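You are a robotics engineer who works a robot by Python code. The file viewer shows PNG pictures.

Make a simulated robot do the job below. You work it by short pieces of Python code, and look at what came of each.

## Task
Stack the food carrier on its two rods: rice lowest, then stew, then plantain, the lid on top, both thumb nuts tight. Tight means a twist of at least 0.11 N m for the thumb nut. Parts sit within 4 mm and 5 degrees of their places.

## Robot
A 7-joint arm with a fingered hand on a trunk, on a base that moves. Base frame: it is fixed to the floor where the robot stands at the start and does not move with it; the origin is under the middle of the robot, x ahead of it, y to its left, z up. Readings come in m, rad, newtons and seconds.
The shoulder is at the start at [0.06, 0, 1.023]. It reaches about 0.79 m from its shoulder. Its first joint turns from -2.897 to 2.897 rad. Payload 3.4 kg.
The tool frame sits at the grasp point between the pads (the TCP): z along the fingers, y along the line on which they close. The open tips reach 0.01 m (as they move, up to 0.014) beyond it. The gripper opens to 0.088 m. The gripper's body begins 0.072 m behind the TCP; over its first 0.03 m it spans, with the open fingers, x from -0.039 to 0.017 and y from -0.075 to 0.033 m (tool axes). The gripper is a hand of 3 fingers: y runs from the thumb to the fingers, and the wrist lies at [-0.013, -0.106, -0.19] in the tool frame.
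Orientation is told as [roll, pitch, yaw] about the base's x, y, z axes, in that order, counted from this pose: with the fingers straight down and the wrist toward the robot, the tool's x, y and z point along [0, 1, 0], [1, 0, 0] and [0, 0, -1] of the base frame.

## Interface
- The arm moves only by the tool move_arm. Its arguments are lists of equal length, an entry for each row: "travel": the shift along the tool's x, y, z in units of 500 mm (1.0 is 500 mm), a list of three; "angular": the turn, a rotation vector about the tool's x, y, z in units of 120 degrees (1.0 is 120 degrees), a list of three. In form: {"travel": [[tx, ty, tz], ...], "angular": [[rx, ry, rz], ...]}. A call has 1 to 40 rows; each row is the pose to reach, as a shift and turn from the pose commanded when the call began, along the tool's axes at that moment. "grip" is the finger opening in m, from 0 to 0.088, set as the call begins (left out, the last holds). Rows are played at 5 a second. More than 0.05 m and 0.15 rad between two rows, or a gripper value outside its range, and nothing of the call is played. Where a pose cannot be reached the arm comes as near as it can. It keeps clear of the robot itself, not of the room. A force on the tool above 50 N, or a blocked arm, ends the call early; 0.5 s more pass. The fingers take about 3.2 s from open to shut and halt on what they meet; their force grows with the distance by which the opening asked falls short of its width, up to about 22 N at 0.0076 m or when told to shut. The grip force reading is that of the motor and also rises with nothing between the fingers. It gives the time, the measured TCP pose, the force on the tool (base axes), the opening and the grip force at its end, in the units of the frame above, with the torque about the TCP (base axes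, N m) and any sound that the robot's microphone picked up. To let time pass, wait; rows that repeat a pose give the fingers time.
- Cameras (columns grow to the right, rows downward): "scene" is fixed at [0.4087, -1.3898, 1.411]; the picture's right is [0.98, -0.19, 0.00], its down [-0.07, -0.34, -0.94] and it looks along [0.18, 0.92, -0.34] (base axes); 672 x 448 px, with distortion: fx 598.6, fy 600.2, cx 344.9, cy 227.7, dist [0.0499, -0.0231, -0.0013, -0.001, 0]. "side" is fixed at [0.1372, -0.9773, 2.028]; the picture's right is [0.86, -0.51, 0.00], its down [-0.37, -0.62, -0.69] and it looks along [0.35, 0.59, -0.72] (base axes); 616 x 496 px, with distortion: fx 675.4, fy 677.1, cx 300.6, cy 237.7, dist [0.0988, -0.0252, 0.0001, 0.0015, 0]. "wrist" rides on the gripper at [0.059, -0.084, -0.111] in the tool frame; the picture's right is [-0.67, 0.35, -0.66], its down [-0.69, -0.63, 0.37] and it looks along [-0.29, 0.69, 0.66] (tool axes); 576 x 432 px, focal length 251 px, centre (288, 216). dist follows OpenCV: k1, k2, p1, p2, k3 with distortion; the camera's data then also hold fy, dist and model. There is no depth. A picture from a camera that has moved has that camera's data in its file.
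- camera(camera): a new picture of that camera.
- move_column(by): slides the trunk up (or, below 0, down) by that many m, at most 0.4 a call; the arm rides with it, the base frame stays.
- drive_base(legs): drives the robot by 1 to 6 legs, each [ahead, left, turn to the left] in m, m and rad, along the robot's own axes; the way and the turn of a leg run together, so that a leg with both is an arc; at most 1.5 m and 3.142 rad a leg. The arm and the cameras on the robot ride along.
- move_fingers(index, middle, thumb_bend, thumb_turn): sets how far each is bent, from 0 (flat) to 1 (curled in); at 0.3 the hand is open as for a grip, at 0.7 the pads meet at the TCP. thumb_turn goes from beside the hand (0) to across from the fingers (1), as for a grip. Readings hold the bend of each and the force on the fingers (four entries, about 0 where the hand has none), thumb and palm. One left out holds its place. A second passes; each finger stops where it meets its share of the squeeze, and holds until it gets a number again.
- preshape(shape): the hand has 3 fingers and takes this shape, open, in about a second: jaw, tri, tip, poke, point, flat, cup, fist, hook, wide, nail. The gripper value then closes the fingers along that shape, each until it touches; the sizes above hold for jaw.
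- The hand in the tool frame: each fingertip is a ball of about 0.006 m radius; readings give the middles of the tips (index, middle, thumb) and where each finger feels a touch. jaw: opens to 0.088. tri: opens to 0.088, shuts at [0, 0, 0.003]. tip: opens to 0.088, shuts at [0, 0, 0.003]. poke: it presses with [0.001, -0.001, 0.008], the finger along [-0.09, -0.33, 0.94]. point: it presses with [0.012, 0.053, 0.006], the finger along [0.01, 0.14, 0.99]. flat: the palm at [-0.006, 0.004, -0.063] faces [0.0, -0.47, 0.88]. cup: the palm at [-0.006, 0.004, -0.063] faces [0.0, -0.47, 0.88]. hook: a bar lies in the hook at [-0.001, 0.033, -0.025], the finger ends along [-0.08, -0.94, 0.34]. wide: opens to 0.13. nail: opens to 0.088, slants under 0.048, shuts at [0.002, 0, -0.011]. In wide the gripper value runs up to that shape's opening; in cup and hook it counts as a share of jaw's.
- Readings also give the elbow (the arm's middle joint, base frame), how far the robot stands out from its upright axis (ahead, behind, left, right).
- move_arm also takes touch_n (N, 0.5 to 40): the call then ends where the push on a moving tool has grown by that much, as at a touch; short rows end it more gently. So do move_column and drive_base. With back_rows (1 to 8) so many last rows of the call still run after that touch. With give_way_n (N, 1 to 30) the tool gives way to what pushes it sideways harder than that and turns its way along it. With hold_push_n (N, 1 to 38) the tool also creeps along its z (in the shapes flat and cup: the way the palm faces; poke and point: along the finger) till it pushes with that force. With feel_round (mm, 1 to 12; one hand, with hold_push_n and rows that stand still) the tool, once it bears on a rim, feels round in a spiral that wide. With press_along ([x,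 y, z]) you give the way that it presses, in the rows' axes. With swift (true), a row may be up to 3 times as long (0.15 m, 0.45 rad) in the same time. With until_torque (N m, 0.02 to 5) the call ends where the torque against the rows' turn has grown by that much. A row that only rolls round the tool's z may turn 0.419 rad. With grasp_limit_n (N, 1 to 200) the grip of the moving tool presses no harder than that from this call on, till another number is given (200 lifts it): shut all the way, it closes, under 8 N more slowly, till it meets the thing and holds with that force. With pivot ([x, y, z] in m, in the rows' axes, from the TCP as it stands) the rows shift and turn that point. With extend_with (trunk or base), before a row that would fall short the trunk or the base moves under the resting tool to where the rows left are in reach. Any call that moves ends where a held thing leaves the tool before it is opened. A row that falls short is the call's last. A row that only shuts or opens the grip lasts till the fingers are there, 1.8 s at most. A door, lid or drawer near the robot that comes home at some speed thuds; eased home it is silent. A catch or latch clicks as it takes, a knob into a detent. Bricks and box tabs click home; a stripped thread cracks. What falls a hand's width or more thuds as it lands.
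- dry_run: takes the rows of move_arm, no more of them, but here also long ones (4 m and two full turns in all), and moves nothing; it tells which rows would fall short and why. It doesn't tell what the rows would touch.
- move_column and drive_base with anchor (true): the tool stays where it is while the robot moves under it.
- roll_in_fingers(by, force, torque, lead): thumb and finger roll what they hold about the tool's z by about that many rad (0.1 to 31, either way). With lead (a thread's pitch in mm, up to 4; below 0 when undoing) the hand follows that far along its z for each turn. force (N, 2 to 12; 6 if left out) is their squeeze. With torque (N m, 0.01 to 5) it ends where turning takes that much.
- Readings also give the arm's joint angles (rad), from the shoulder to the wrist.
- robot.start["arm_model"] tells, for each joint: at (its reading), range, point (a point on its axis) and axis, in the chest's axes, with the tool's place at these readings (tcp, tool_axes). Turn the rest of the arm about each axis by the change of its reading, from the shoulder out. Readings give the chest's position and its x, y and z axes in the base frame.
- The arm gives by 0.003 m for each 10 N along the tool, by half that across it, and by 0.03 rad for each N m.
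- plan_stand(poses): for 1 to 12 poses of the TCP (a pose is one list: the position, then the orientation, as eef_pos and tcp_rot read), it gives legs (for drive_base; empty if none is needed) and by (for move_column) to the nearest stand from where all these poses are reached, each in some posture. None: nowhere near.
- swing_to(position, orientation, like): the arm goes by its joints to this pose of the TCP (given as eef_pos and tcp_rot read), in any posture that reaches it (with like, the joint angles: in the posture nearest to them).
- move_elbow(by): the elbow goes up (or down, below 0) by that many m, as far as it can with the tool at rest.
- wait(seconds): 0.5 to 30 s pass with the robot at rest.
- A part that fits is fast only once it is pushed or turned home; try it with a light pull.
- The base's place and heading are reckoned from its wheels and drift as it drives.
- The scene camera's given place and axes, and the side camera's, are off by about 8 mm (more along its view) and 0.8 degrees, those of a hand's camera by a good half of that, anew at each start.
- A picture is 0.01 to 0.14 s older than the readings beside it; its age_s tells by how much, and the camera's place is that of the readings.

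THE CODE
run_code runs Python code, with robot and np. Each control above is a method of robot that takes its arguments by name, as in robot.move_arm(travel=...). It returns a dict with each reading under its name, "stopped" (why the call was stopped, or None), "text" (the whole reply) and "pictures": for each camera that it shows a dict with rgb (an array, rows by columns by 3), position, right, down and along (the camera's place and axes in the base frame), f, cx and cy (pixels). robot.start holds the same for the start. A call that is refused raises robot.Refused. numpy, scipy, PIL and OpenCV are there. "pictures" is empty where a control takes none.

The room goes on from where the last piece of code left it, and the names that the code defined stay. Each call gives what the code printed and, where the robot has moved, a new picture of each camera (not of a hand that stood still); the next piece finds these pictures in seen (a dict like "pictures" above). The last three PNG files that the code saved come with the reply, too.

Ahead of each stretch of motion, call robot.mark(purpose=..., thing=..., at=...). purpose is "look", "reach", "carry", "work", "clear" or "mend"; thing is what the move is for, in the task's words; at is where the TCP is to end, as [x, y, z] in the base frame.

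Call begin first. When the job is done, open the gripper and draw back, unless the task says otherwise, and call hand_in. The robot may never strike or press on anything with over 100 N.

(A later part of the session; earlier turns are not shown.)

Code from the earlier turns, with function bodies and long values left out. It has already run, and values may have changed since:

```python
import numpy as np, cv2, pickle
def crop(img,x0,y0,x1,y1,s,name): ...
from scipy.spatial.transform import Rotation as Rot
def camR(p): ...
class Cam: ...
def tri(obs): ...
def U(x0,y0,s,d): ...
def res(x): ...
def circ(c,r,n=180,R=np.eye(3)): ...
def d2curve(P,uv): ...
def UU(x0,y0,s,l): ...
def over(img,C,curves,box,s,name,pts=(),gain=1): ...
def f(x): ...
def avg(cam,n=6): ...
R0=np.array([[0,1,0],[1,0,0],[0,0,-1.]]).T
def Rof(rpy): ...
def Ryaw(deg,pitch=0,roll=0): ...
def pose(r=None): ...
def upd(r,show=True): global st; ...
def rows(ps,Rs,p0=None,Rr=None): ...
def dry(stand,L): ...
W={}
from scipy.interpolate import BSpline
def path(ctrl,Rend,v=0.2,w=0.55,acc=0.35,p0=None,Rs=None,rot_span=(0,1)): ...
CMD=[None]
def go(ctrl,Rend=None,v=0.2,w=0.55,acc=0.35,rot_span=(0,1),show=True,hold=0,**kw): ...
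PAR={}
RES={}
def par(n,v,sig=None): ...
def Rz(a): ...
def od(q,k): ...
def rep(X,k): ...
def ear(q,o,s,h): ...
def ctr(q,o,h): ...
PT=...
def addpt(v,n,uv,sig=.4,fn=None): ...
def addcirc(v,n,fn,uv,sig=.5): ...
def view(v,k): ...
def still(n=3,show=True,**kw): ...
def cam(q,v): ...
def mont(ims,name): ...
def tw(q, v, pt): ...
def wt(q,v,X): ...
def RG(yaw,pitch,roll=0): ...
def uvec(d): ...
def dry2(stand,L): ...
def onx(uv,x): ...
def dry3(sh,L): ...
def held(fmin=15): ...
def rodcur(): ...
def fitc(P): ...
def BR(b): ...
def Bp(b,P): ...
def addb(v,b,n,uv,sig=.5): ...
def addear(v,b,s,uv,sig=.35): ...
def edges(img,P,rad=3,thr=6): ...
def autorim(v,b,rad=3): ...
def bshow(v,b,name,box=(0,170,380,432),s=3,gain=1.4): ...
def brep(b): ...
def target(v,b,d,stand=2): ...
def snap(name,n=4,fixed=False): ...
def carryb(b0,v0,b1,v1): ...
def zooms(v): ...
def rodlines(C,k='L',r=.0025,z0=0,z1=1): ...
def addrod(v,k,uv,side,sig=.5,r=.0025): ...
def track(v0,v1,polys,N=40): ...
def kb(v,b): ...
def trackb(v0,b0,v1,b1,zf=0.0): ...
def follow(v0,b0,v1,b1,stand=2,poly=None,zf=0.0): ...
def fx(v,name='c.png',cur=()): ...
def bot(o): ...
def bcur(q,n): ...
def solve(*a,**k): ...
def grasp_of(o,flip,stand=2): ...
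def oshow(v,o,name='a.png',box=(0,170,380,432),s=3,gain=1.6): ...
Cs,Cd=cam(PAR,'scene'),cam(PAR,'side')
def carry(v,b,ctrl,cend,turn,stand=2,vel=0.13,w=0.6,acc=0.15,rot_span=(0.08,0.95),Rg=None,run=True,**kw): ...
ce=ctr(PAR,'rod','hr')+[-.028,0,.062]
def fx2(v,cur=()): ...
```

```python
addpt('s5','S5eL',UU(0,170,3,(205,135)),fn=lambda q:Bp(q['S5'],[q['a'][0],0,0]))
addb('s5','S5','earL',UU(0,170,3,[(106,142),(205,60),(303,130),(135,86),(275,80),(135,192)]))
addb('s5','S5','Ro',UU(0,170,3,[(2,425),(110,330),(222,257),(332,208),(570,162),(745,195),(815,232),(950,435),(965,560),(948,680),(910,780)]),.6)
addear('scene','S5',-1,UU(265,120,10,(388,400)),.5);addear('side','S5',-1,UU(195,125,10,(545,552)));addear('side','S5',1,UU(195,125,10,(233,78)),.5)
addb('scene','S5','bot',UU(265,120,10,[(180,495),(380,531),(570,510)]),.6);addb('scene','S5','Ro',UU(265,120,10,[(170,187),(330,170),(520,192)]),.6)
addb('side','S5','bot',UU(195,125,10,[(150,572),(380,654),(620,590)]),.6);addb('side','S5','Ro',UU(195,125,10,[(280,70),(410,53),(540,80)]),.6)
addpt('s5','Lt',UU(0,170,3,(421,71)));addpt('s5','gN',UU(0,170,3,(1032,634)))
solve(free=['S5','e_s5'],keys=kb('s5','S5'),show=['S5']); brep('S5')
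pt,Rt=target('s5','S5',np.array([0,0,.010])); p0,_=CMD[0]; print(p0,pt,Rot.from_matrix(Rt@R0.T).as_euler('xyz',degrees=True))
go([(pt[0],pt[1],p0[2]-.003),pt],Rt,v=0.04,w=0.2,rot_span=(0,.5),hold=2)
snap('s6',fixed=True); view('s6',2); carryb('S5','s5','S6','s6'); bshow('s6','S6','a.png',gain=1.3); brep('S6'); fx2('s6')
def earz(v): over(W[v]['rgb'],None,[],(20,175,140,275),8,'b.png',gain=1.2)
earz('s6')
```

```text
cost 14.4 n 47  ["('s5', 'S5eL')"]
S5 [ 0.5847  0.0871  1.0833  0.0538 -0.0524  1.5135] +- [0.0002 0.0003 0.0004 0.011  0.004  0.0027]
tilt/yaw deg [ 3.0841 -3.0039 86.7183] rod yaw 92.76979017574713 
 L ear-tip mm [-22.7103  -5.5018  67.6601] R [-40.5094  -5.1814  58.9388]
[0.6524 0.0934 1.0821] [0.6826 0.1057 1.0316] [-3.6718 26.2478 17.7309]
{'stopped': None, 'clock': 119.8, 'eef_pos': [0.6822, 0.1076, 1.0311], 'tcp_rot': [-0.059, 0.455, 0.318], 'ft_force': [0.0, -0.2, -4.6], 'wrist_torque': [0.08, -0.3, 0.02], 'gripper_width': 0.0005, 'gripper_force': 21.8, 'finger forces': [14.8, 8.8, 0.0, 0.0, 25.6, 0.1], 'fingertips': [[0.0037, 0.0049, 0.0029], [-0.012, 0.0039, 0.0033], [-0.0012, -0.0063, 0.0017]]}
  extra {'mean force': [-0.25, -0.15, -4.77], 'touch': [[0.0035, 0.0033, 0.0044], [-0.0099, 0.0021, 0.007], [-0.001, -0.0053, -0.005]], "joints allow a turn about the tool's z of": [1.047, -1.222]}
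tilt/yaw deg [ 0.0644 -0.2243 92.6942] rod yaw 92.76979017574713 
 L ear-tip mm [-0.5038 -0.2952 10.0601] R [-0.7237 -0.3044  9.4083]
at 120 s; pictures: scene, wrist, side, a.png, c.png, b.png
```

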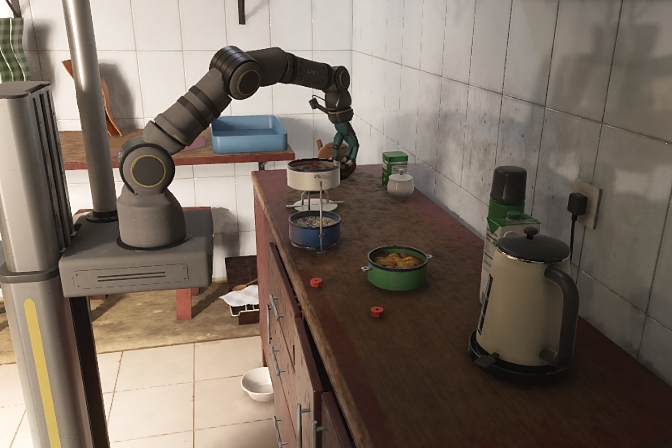

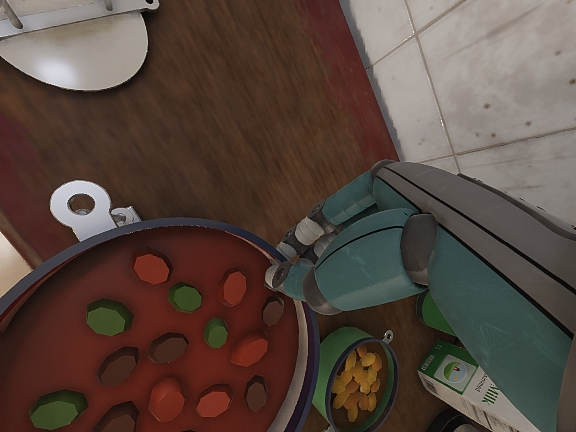

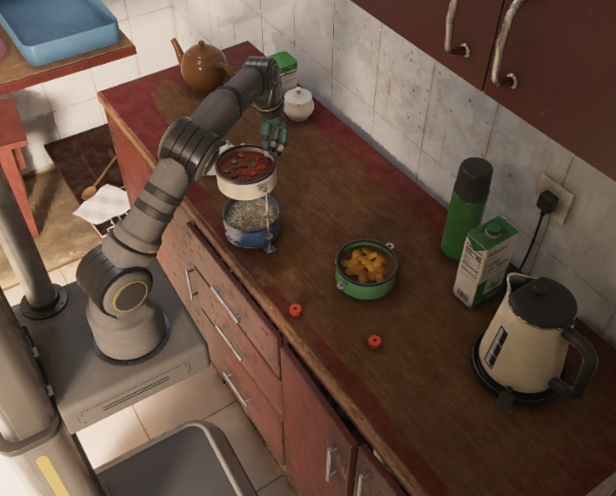

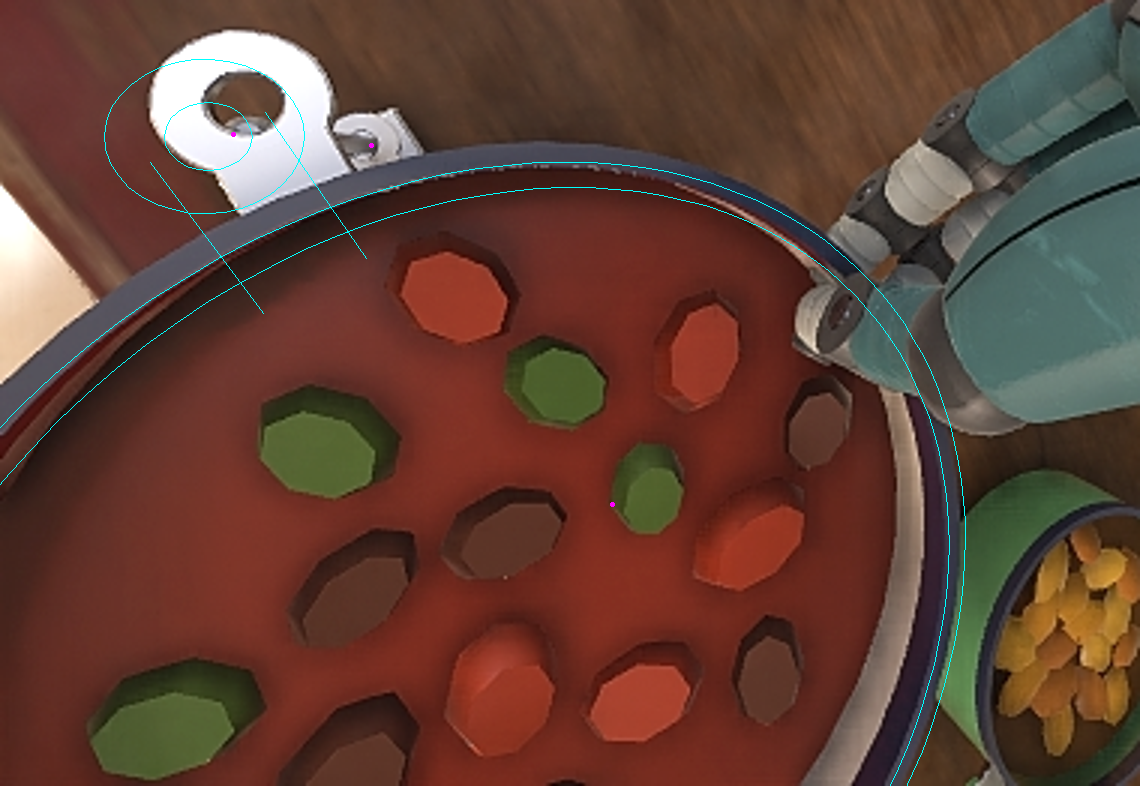

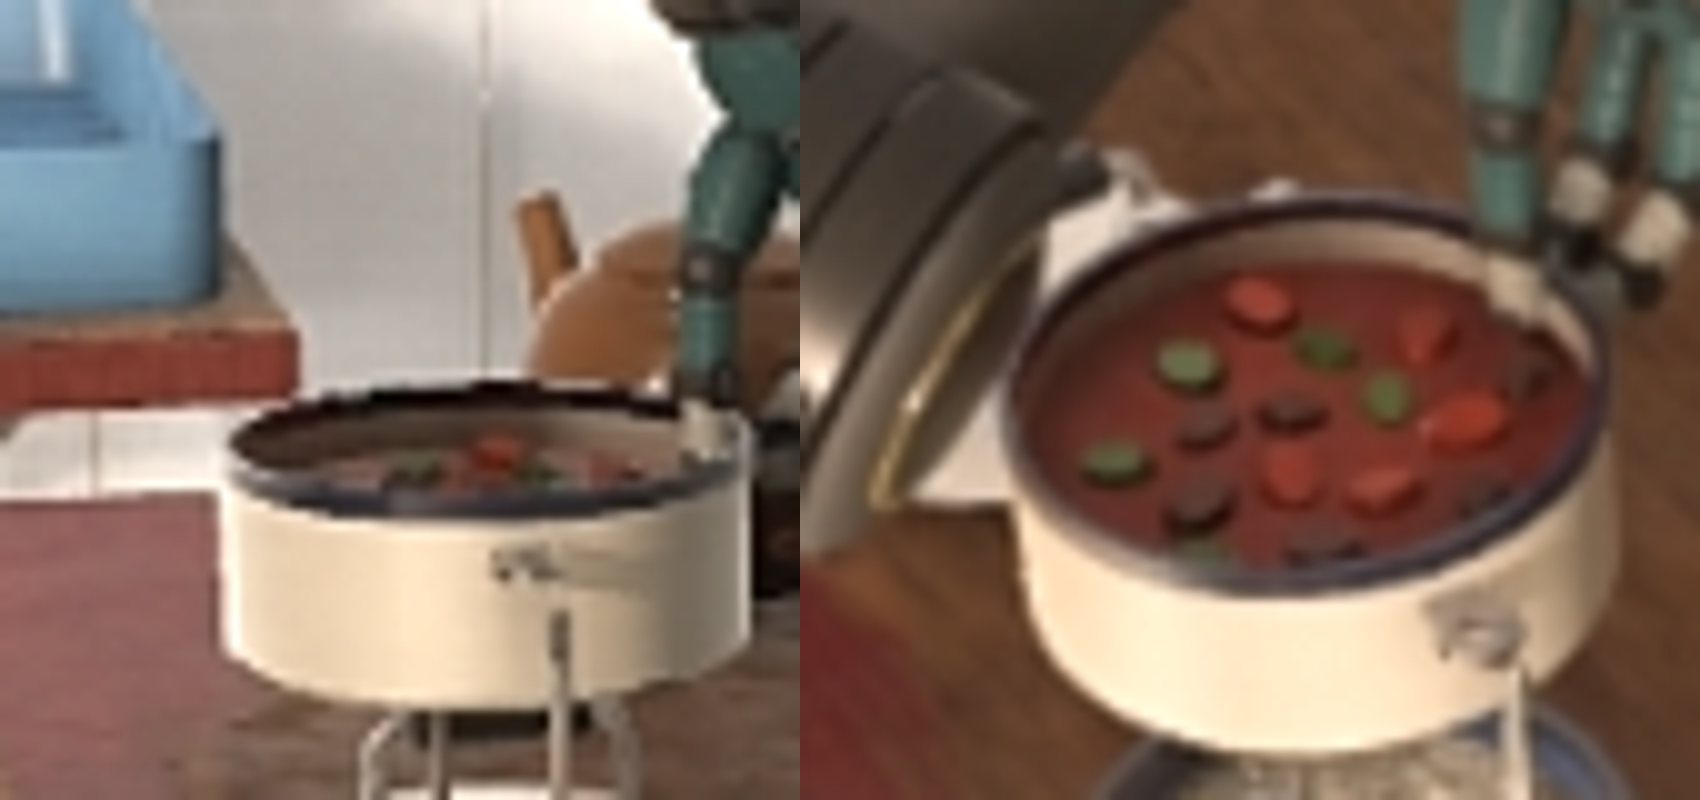

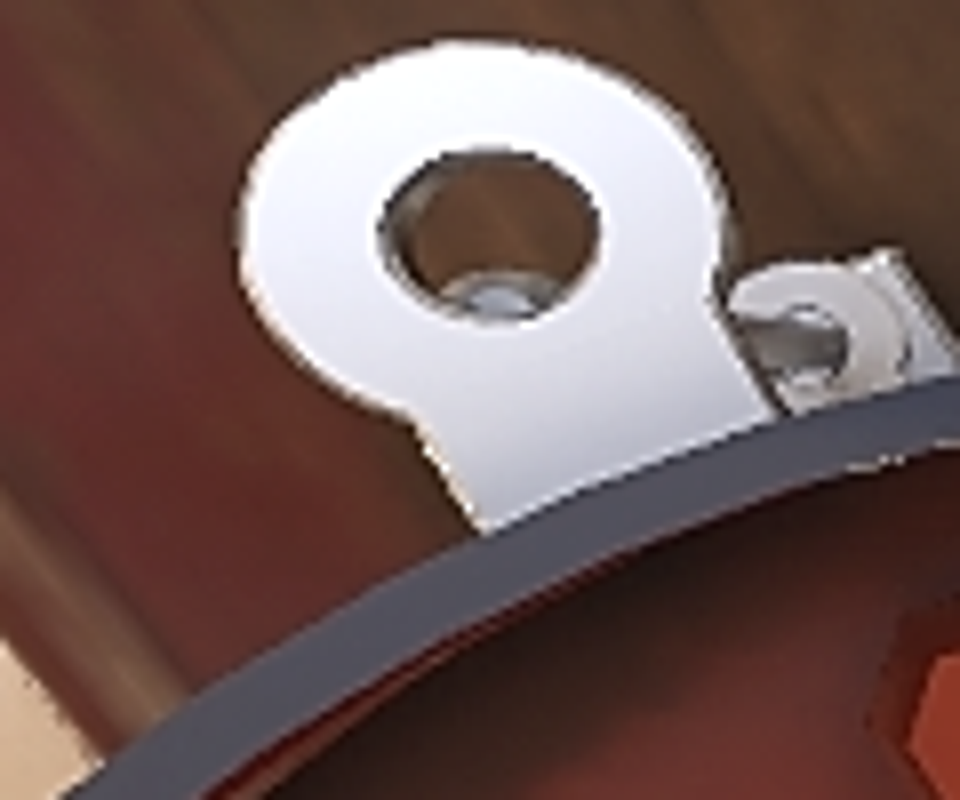

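```python
addpt('s6','S6eL',UU(20,175,8,(490,235)),fn=lambda q:Bp(q['S6'],[q['a'][0],0,0]))
addb('s6','S6','earL',UU(20,175,8,[(239,235),(480,39),(724,220),(310,102),(650,92),(310,370)]))
addb('s6','S6','Ro',UU(0,170,3,[(2,382),(100,302),(243,215),(352,172),(560,142),(700,163),(815,228),(948,435),(962,540),(941,680),(898,780)]),.6)
addear('scene','S6',-1,UU(265,120,10,(528,568)),.6);addear('side','S6',-1,UU(195,125,10,(678,636)))
addb('scene','S6','bot',UU(265,120,10,[(300,687),(480,711),(680,683)]),.6);addb('scene','S6','Ro',UU(265,120,10,[(300,405),(480,381),(620,386)]),.6)
addb('side','S6','bot',UU(195,125,10,[(290,678),(510,754),(680,716)]),.6);addb('side','S6','Ro',UU(195,125,10,[(330,235),(540,190),(650,205)]),.6)
addpt('s6','Lt',UU(20,175,8,(492,323)),.7)
POLY2=[[(175,20),(285,20),(345,150),(280,200),(150,190),(130,125),(175,95)]]
track('s5','s6',POLY2)
solve(free=['S6','e_s6'],keys=kb('s6','S6'),show=['S6']); brep('S6')
def autoear(v,b,rad=3):
    C=cam(PAR,v)
    c=bcur(PAR,'earL'); c=c[c[:,0]>PAR['a'][0]-.003]; E=edges(W[v]['rgb'],C.proj(Bp(PAR[b],bcur(PAR,'earL'))),rad); m=bcur(PAR,'earL')[:,0]>PAR['a'][0]-.003
    addb(v,b,'earL',E[m&~np.isnan(E[:,0])],.7)
def follow(v0,b0,v1,b1,stand=2,poly=None,zf=0.0):
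    snap(v1,fixed=True); view(v1,stand); track(v0,v1,poly or POLY2); solve(free=['e_'+v1],keys=[(v1,'trk'+v0)],show=False); carryb(b0,v0,b1,v1); trackb(v0,b0,v1,b1,zf); brep(b1)
    autorim(v1,b1); autoear(v1,b1); solve(free=[b1],keys=[k for k in RES if k[1].startswith(b1)],show=False); brep(b1)
    B=PAR[b1];a=PAR['a'][0]; return np.array([Bp(B,[a,0,0])-PT['Lt'](PAR),Bp(B,[-a,0,0])-PT['Rt'](PAR)])
pt,Rt=target('s6','S6',np.array([0,0,.0065]))
go([pt],Rt,v=0.015,w=0.15,hold=1)
e=follow('s6','S6','s7','S7'); bshow('s7','S7','a.png',gain=1.3); earz('s7'); fx2('s7')
```

```text
tracked 40 [-1.0662 -0.9835] [0.296  0.2513]
cost 16.2 n 123  ["('s6', 'S6Ro')"]
S6 [ 0.6148  0.0959  1.0295 -0.0146  0.035   1.5624] +- [0.0003 0.0002 0.0004 0.012  0.0042 0.0028]
tilt/yaw deg [-0.8362  2.0041 89.517 ] rod yaw 92.76979017574713 
 L ear-tip mm [3.2793 3.4526 6.5624] R [-6.2121  3.3662 12.385 ]
{'stopped': None, 'clock': 121.0, 'eef_pos': [0.6836, 0.1067, 1.0293], 'tcp_rot': [-0.023, 0.462, 0.39], 'ft_force': [-1.0, -0.1, -4.4], 'wrist_torque': [0.1, -0.29, 0.03], 'gripper_width': 0.0005, 'gripper_force': 21.9, 'finger forces': [14.4, 10.5, 0.1, 0.1, 26.4, 0.0], 'fingertips': [[0.0037, 0.0049, 0.0029], [-0.012, 0.0039, 0.0033], [-0.0012, -0.0063, 0.0017]]}
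  extra {'touch': [[0.004, 0.0036, 0.0035], [-0.0104, 0.002, 0.007], [-0.0014, -0.0053, -0.0052]], "joints allow a turn about the tool's z of": [1.047, -1.047]}
tracked 37 [-1.6053  0.4179] [0.1339 0.112 ]
cost 3.4 n 80  []
in hand px 43 2.589084026367182
cost 17.1 n 86  []
tilt/yaw deg [ 0.7617 -0.5956 93.4742] rod yaw 92.76979017574713 
 L ear-tip mm [-0.0129 -1.5791  9.3296] R [ 2.0191 -1.4593  7.5989]
cost 22.6 n 136  []
tilt/yaw deg [ 0.6219 -0.2723 93.5602] rod yaw 92.76979017574713 
 L ear-tip mm [-0.1388 -1.6041  8.887 ] R [ 2.1503 -1.4756  8.0956]
at 121 s; pictures: scene, wrist, side, a.png, b.png, c.png
```

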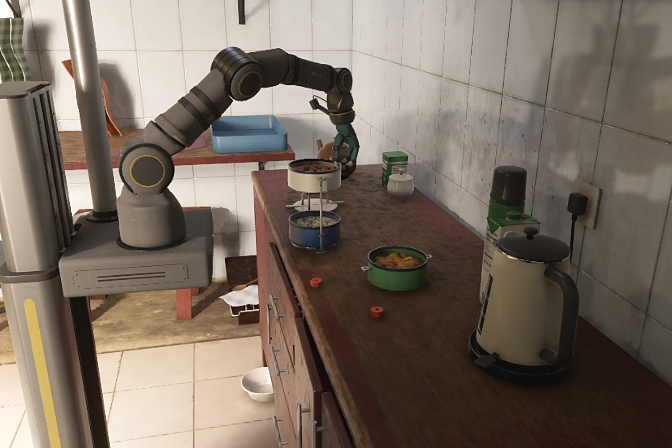

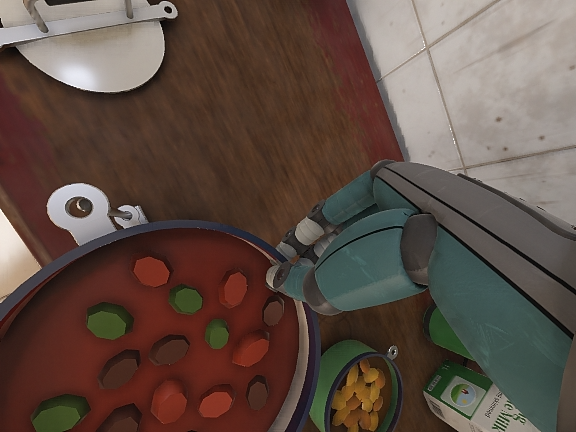

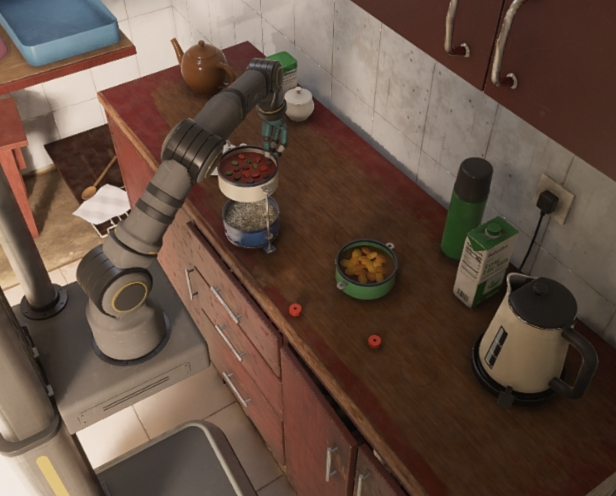

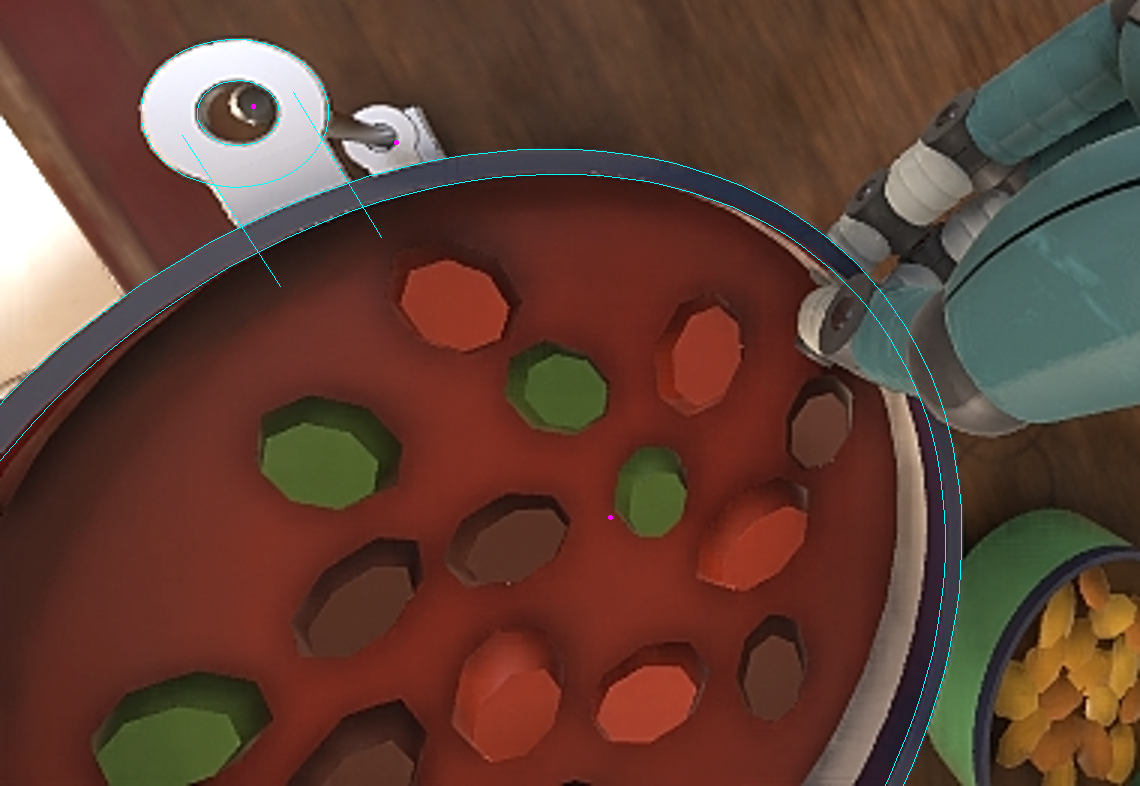

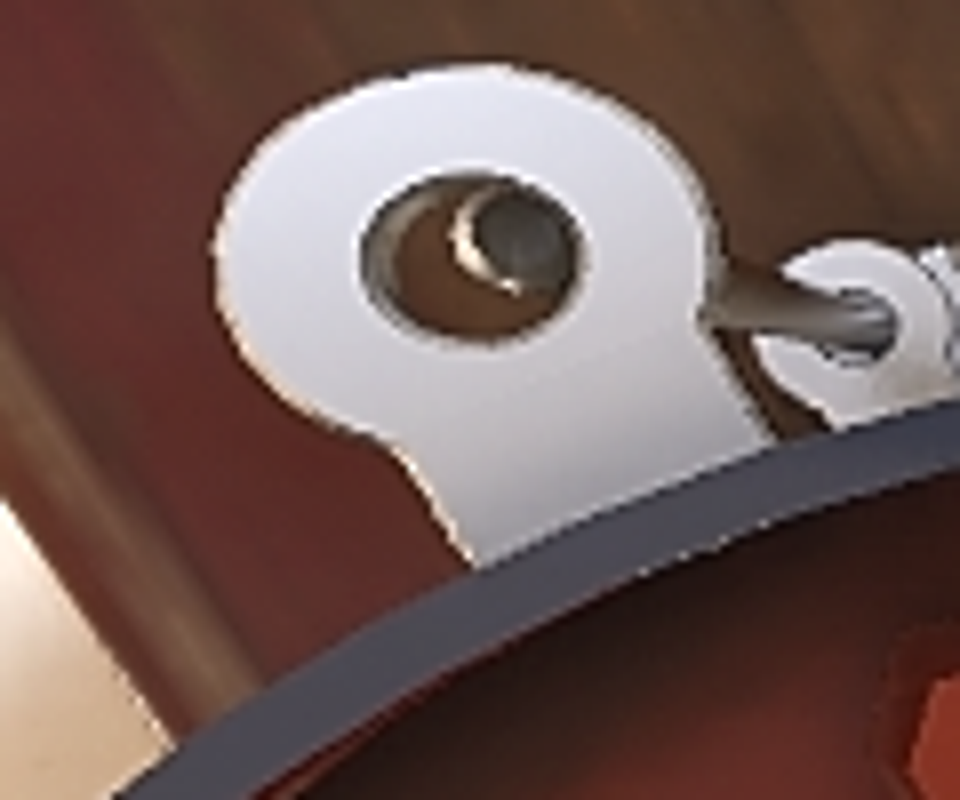

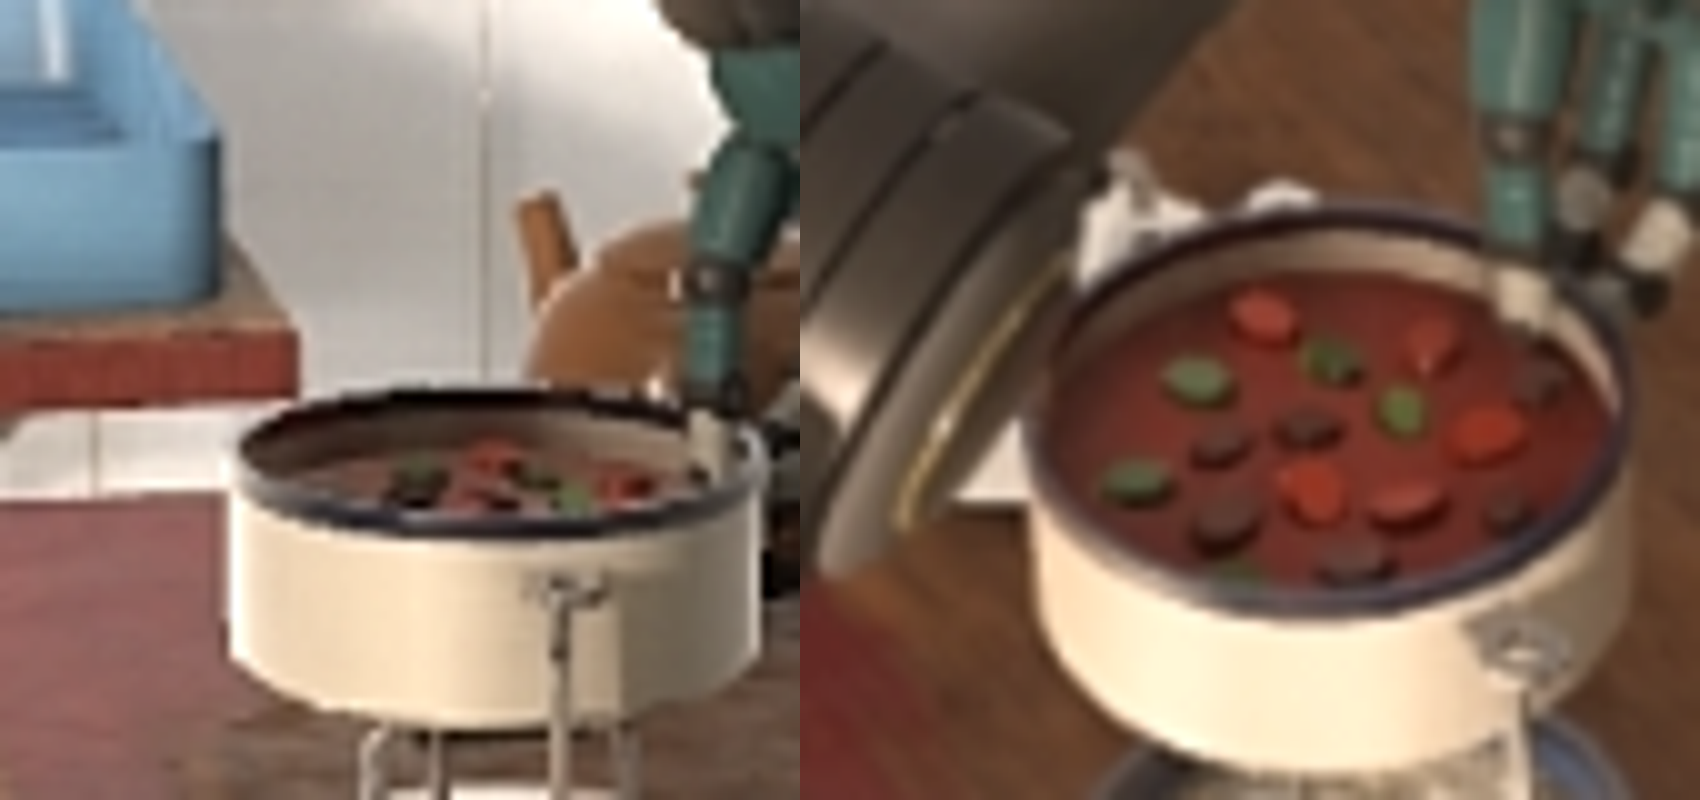

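```python
addpt('s7','Lt',UU(20,175,8,(520,238)))
solve(free=['S7','e_s7'],keys=kb('s7','S7'),show=False); brep('S7')
pt,Rt=target('s7','S7',np.array([0,0,.0055]))
go([pt],Rt,v=0.015,w=0.15,hold=1)
e=follow('s7','S7','s8','S8')
last=('s8','S8')
if np.linalg.norm(e[:,:2],axis=1).max()<0.0016:
    p,R=CMD[0]; m=e.mean(0)*.6
    go([p+[-m[0],-m[1],-0.002],p+[-m[0],-m[1],-0.015]],v=0.015,touch_n=3,hold=1,show='all')
    e=follow('s8','S8','s9','S9'); last=('s9','S9')
bshow(*last,'a.png',gain=1.3); earz(last[0]); fx2(last[0])
```

```text
cost 26.7 n 218  []
tilt/yaw deg [ 0.5741 -0.2917 93.5637] rod yaw 92.76979017574713 
 L ear-tip mm [-0.391  -1.756   8.8739] R [ 1.9083 -1.6266  8.0261]
{'stopped': None, 'clock': 121.9, 'eef_pos': [0.683, 0.1088, 1.0261], 'tcp_rot': [-0.031, 0.449, 0.37], 'ft_force': [1.0, 0.3, -4.6], 'wrist_torque': [0.06, -0.29, 0.0], 'gripper_width': 0.0005, 'gripper_force': 21.7, 'finger forces': [14.6, 10.1, 0.0, 0.1, 26.5, 0.0], 'fingertips': [[0.0037, 0.0049, 0.0029], [-0.012, 0.0039, 0.0033], [-0.0012, -0.0063, 0.0017]]}
  extra {'touch': [[0.0046, 0.0028, 0.0046], [-0.0105, 0.002, 0.0068], [-0.0015, -0.0053, -0.0054]], "joints allow a turn about the tool's z of": [1.047, -1.222]}
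tracked 40 [-0.7695 -1.6195] [0.21   0.2086]
cost 3.7 n 86  []
in hand px 43 0.13898140988824267
cost 2.1 n 86  []
tilt/yaw deg [-0.1947 -0.3017 92.7846] rod yaw 92.76979017574713 
 L ear-tip mm [-0.3    -0.4447  4.27  ] R [-0.2556 -0.4402  3.3934]
cost 4.9 n 136  []
tilt/yaw deg [-0.2823 -0.2805 92.8   ] rod yaw 92.76979017574713 
 L ear-tip mm [-0.3129 -0.44    4.2886] R [-0.2234 -0.4336  3.4735]
clock: 123.8
eef_pos: [0.6823, 0.1092, 1.0121]
tcp_rot: [-0.032, 0.449, 0.368]
ft_force: [-0.4, -0.7, -4.4]
wrist_torque: [0.1, -0.32, 0.02]
gripper_width: 0.0005
gripper_force: 21.7
shape: jaw
bend: [0.7, 0.71, 0.7, 1.0]
finger forces: [14.6, 10.3, 0.1, 0.0, 26.6, 0.1]
fingertips: [[0.0037, 0.0049, 0.0029], [-0.012, 0.0039, 0.0033], [-0.0012, -0.0063, 0.0017]]
touch: [[0.0038, 0.0032, 0.0043], [-0.0112, 0.0017, 0.0079], [-0.0011, -0.0044, -0.0056]]
joint angles: [-0.162, 0.754, 0.583, 1.206, -0.504, 1.119, 0.375]
elbow: [0.4322, -0.0975, 1.2846]
joints allow a turn about the tool's z of: [1.047, -1.222]
trunk travel left (down, up): [-0.588, 0.002]
robot x, y, heading: [0.1811, -0.1484, -0.002]
stands out: [0.567, 0.26, 0.322, 0.272]
chest position: [0.1809, -0.146, 1.1137]
chest axes: [[1.0, -0.0011, -0.0002], [0.0011, 1.0, -0.0011], [0.0002, 0.0011, 1.0]]
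tracked 40 [-1.1888 -0.8396] [0.1071 0.0807]
cost 3.0 n 86  []
in hand px 43 0.14280691879502894
cost 3.0 n 86  []
tilt/yaw deg [-0.1569 -0.2196 92.697 ] rod yaw 92.76979017574713 
 L ear-tip mm [-0.2348  0.4851 -9.8103] R [ -0.4451   0.4762 -10.4485]
cost 8.4 n 136  []
tilt/yaw deg [-0.2211 -0.1929 92.709 ] rod yaw 92.76979017574713 
 L ear-tip mm [-0.2454  0.484  -9.8152] R [ -0.4208   0.4766 -10.3757]
at 124 s; pictures: scene, wrist, side, a.png, b.png, c.png
```

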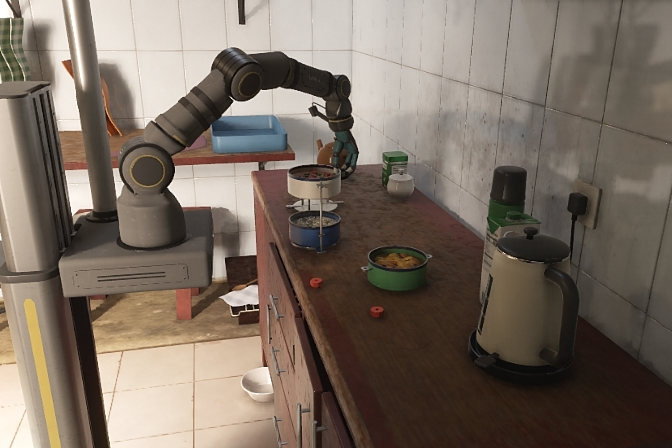

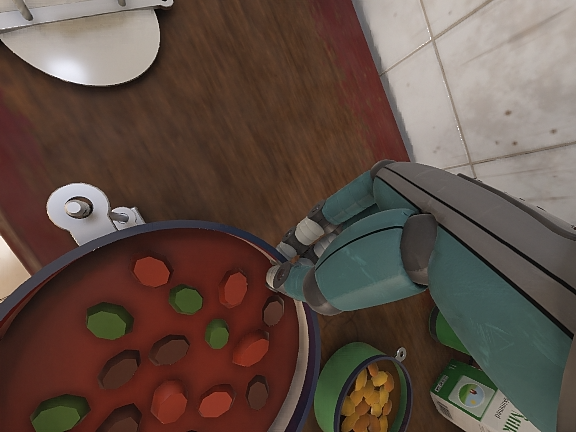

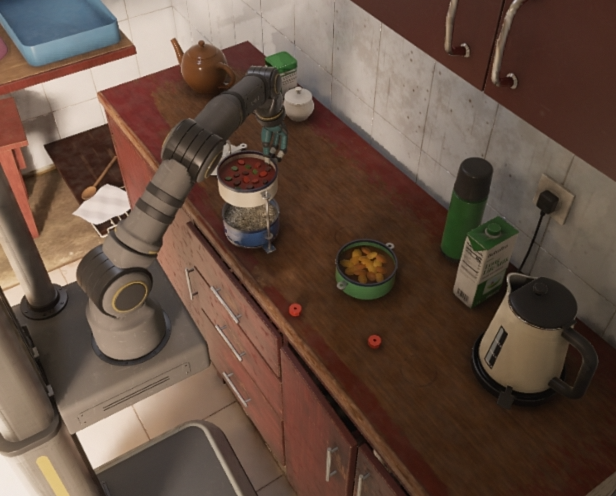

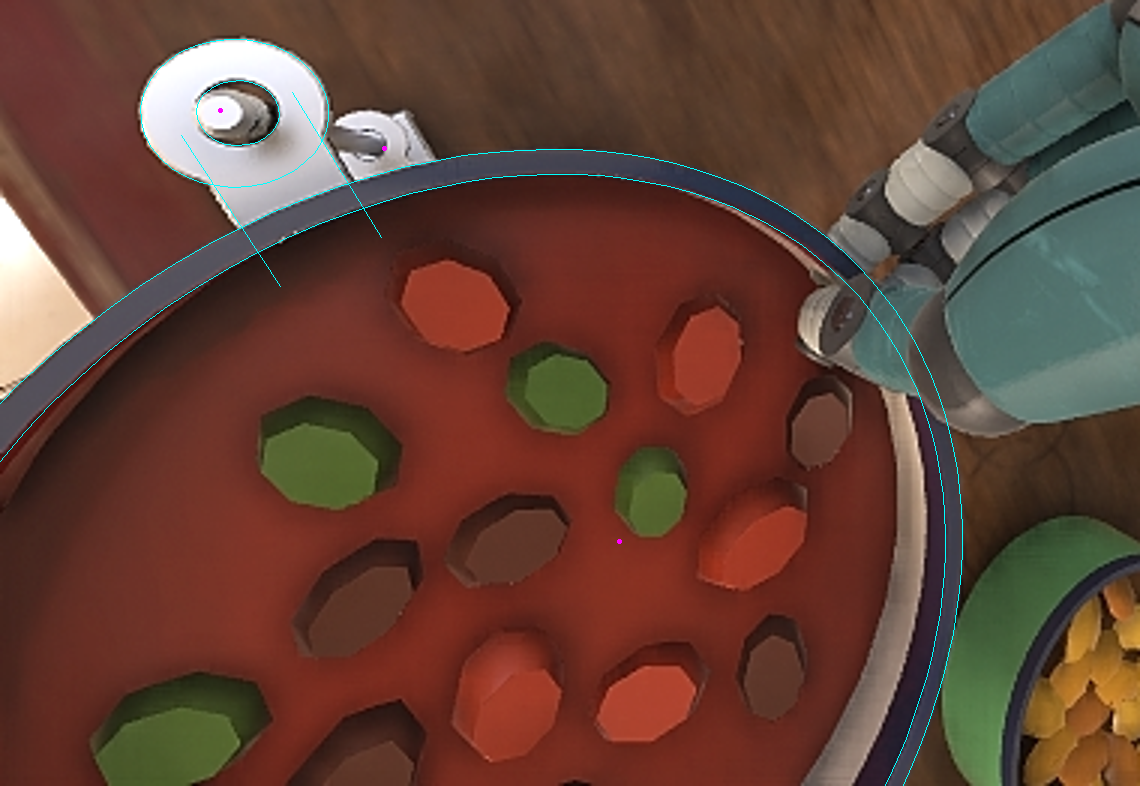

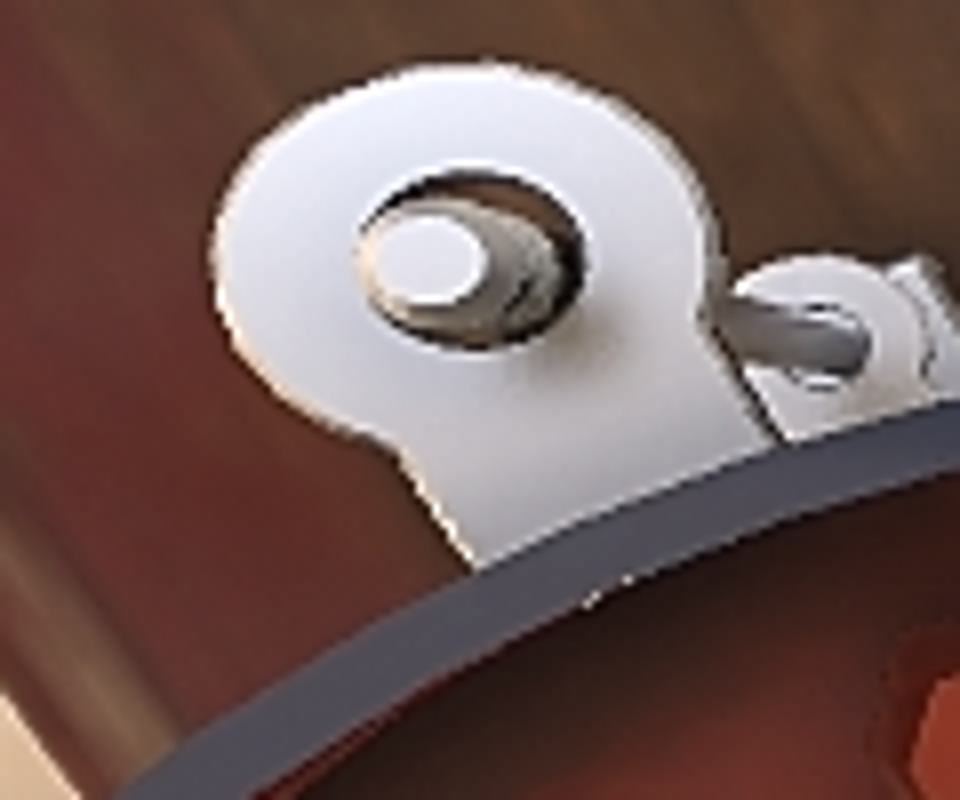

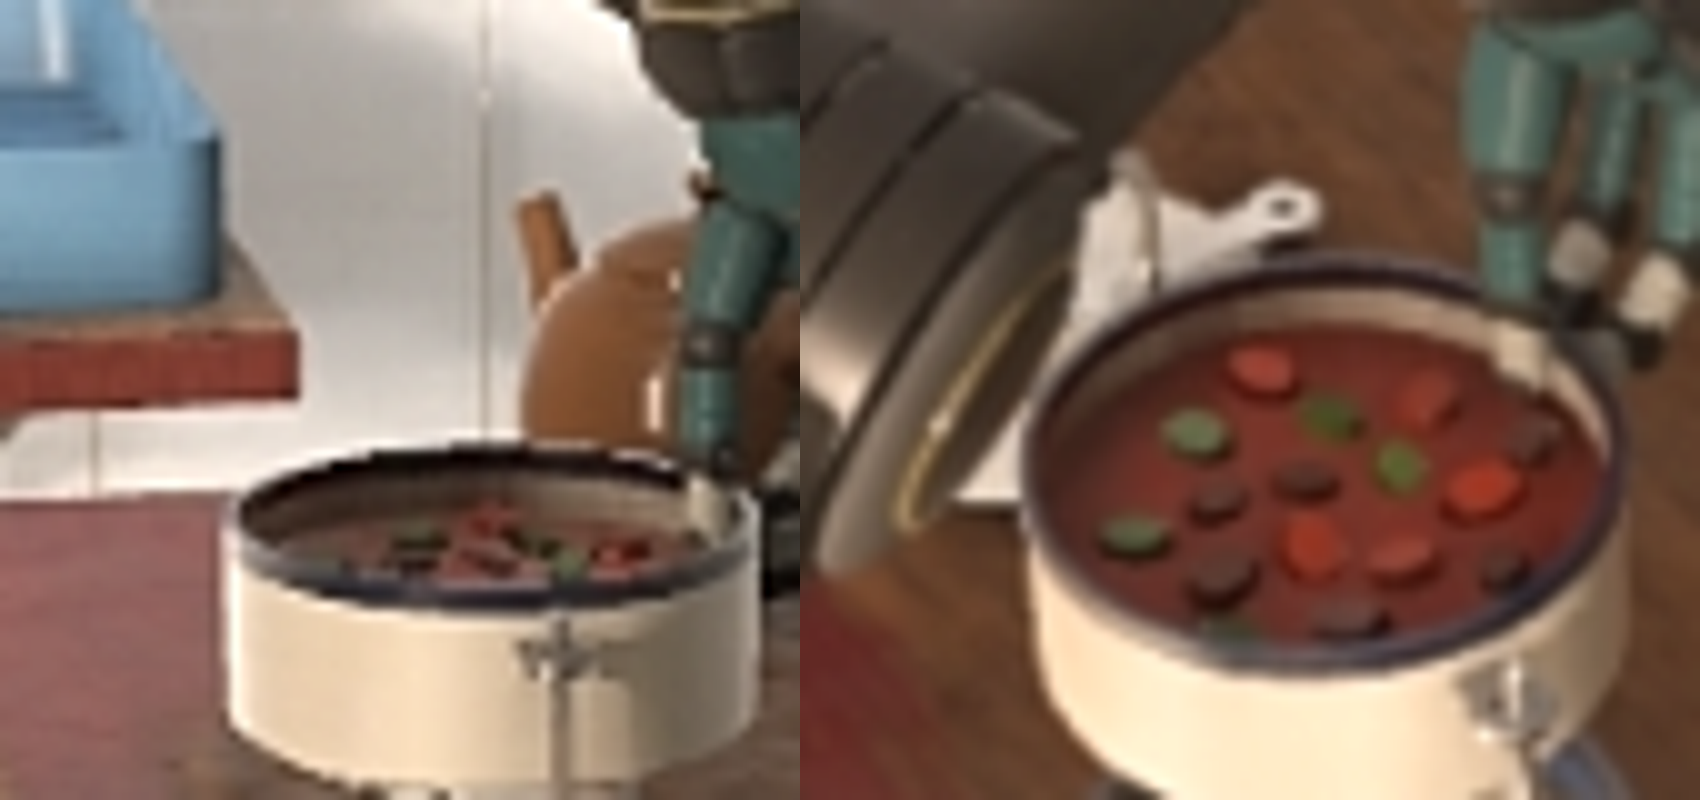

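```python
addpt('s9','Lt',UU(20,175,8,(428,260)))
p,R=CMD[0]
go([p+[-0.0003,-0.0007,-0.078]],v=0.025,touch_n=4,show='all')
snap('s10',fixed=True); view('s10',2); carryb('S9','s9','S10','s10'); trackb('s9','S9','s10','S10'); brep('S10'); print(PAR['S10'])
fx('s10'); earz('s10')
```

```text
clock: 128.2
eef_pos: [0.6816, 0.1081, 0.9352]
tcp_rot: [-0.03, 0.453, 0.369]
ft_force: [-0.7, -0.5, -4.4]
wrist_torque: [0.06, -0.31, -0.02]
gripper_width: 0.0005
gripper_force: 22.0
shape: jaw
bend: [0.71, 0.71, 0.7, 1.0]
finger forces: [14.2, 9.8, 0.1, 0.0, 26.5, 0.0]
fingertips: [[0.0037, 0.0049, 0.0029], [-0.012, 0.0039, 0.0033], [-0.0022, -0.0058, 0.0024]]
touch: [[0.0041, 0.0035, 0.0042], [-0.0105, 0.0021, 0.0068], [-0.0019, -0.0046, -0.0046]]
joint angles: [-0.164, 0.86, 0.557, 1.292, -0.581, 0.948, 0.436]
elbow: [0.4519, -0.0961, 1.2666]
joints allow a turn about the tool's z of: [1.222, -1.222]
trunk travel left (down, up): [-0.588, 0.002]
robot x, y, heading: [0.1811, -0.1484, -0.002]
stands out: [0.567, 0.26, 0.322, 0.272]
chest position: [0.1809, -0.146, 1.1142]
chest axes: [[1.0, -0.0011, -0.0002], [0.0011, 1.0, -0.0011], [0.0002, 0.0011, 1.0]]
stopped in row 18: the force on the tool changed by as much as was asked; the commanded pose now lies on the row's line, as far along as the tool got
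in hand px 38 0.43452627462551463
cost 10.7 n 76  []
tilt/yaw deg [-0.1599  0.6297 92.7715] rod yaw 92.76979017574713 
 L ear-tip mm [ -0.4833   0.5305 -86.5237] R [ -0.4814   0.5406 -84.6937]
[ 0.6158  0.093   0.9344 -0.0028  0.011   1.6192]
at 128 s; pictures: scene, wrist, side, c.png, b.png
```

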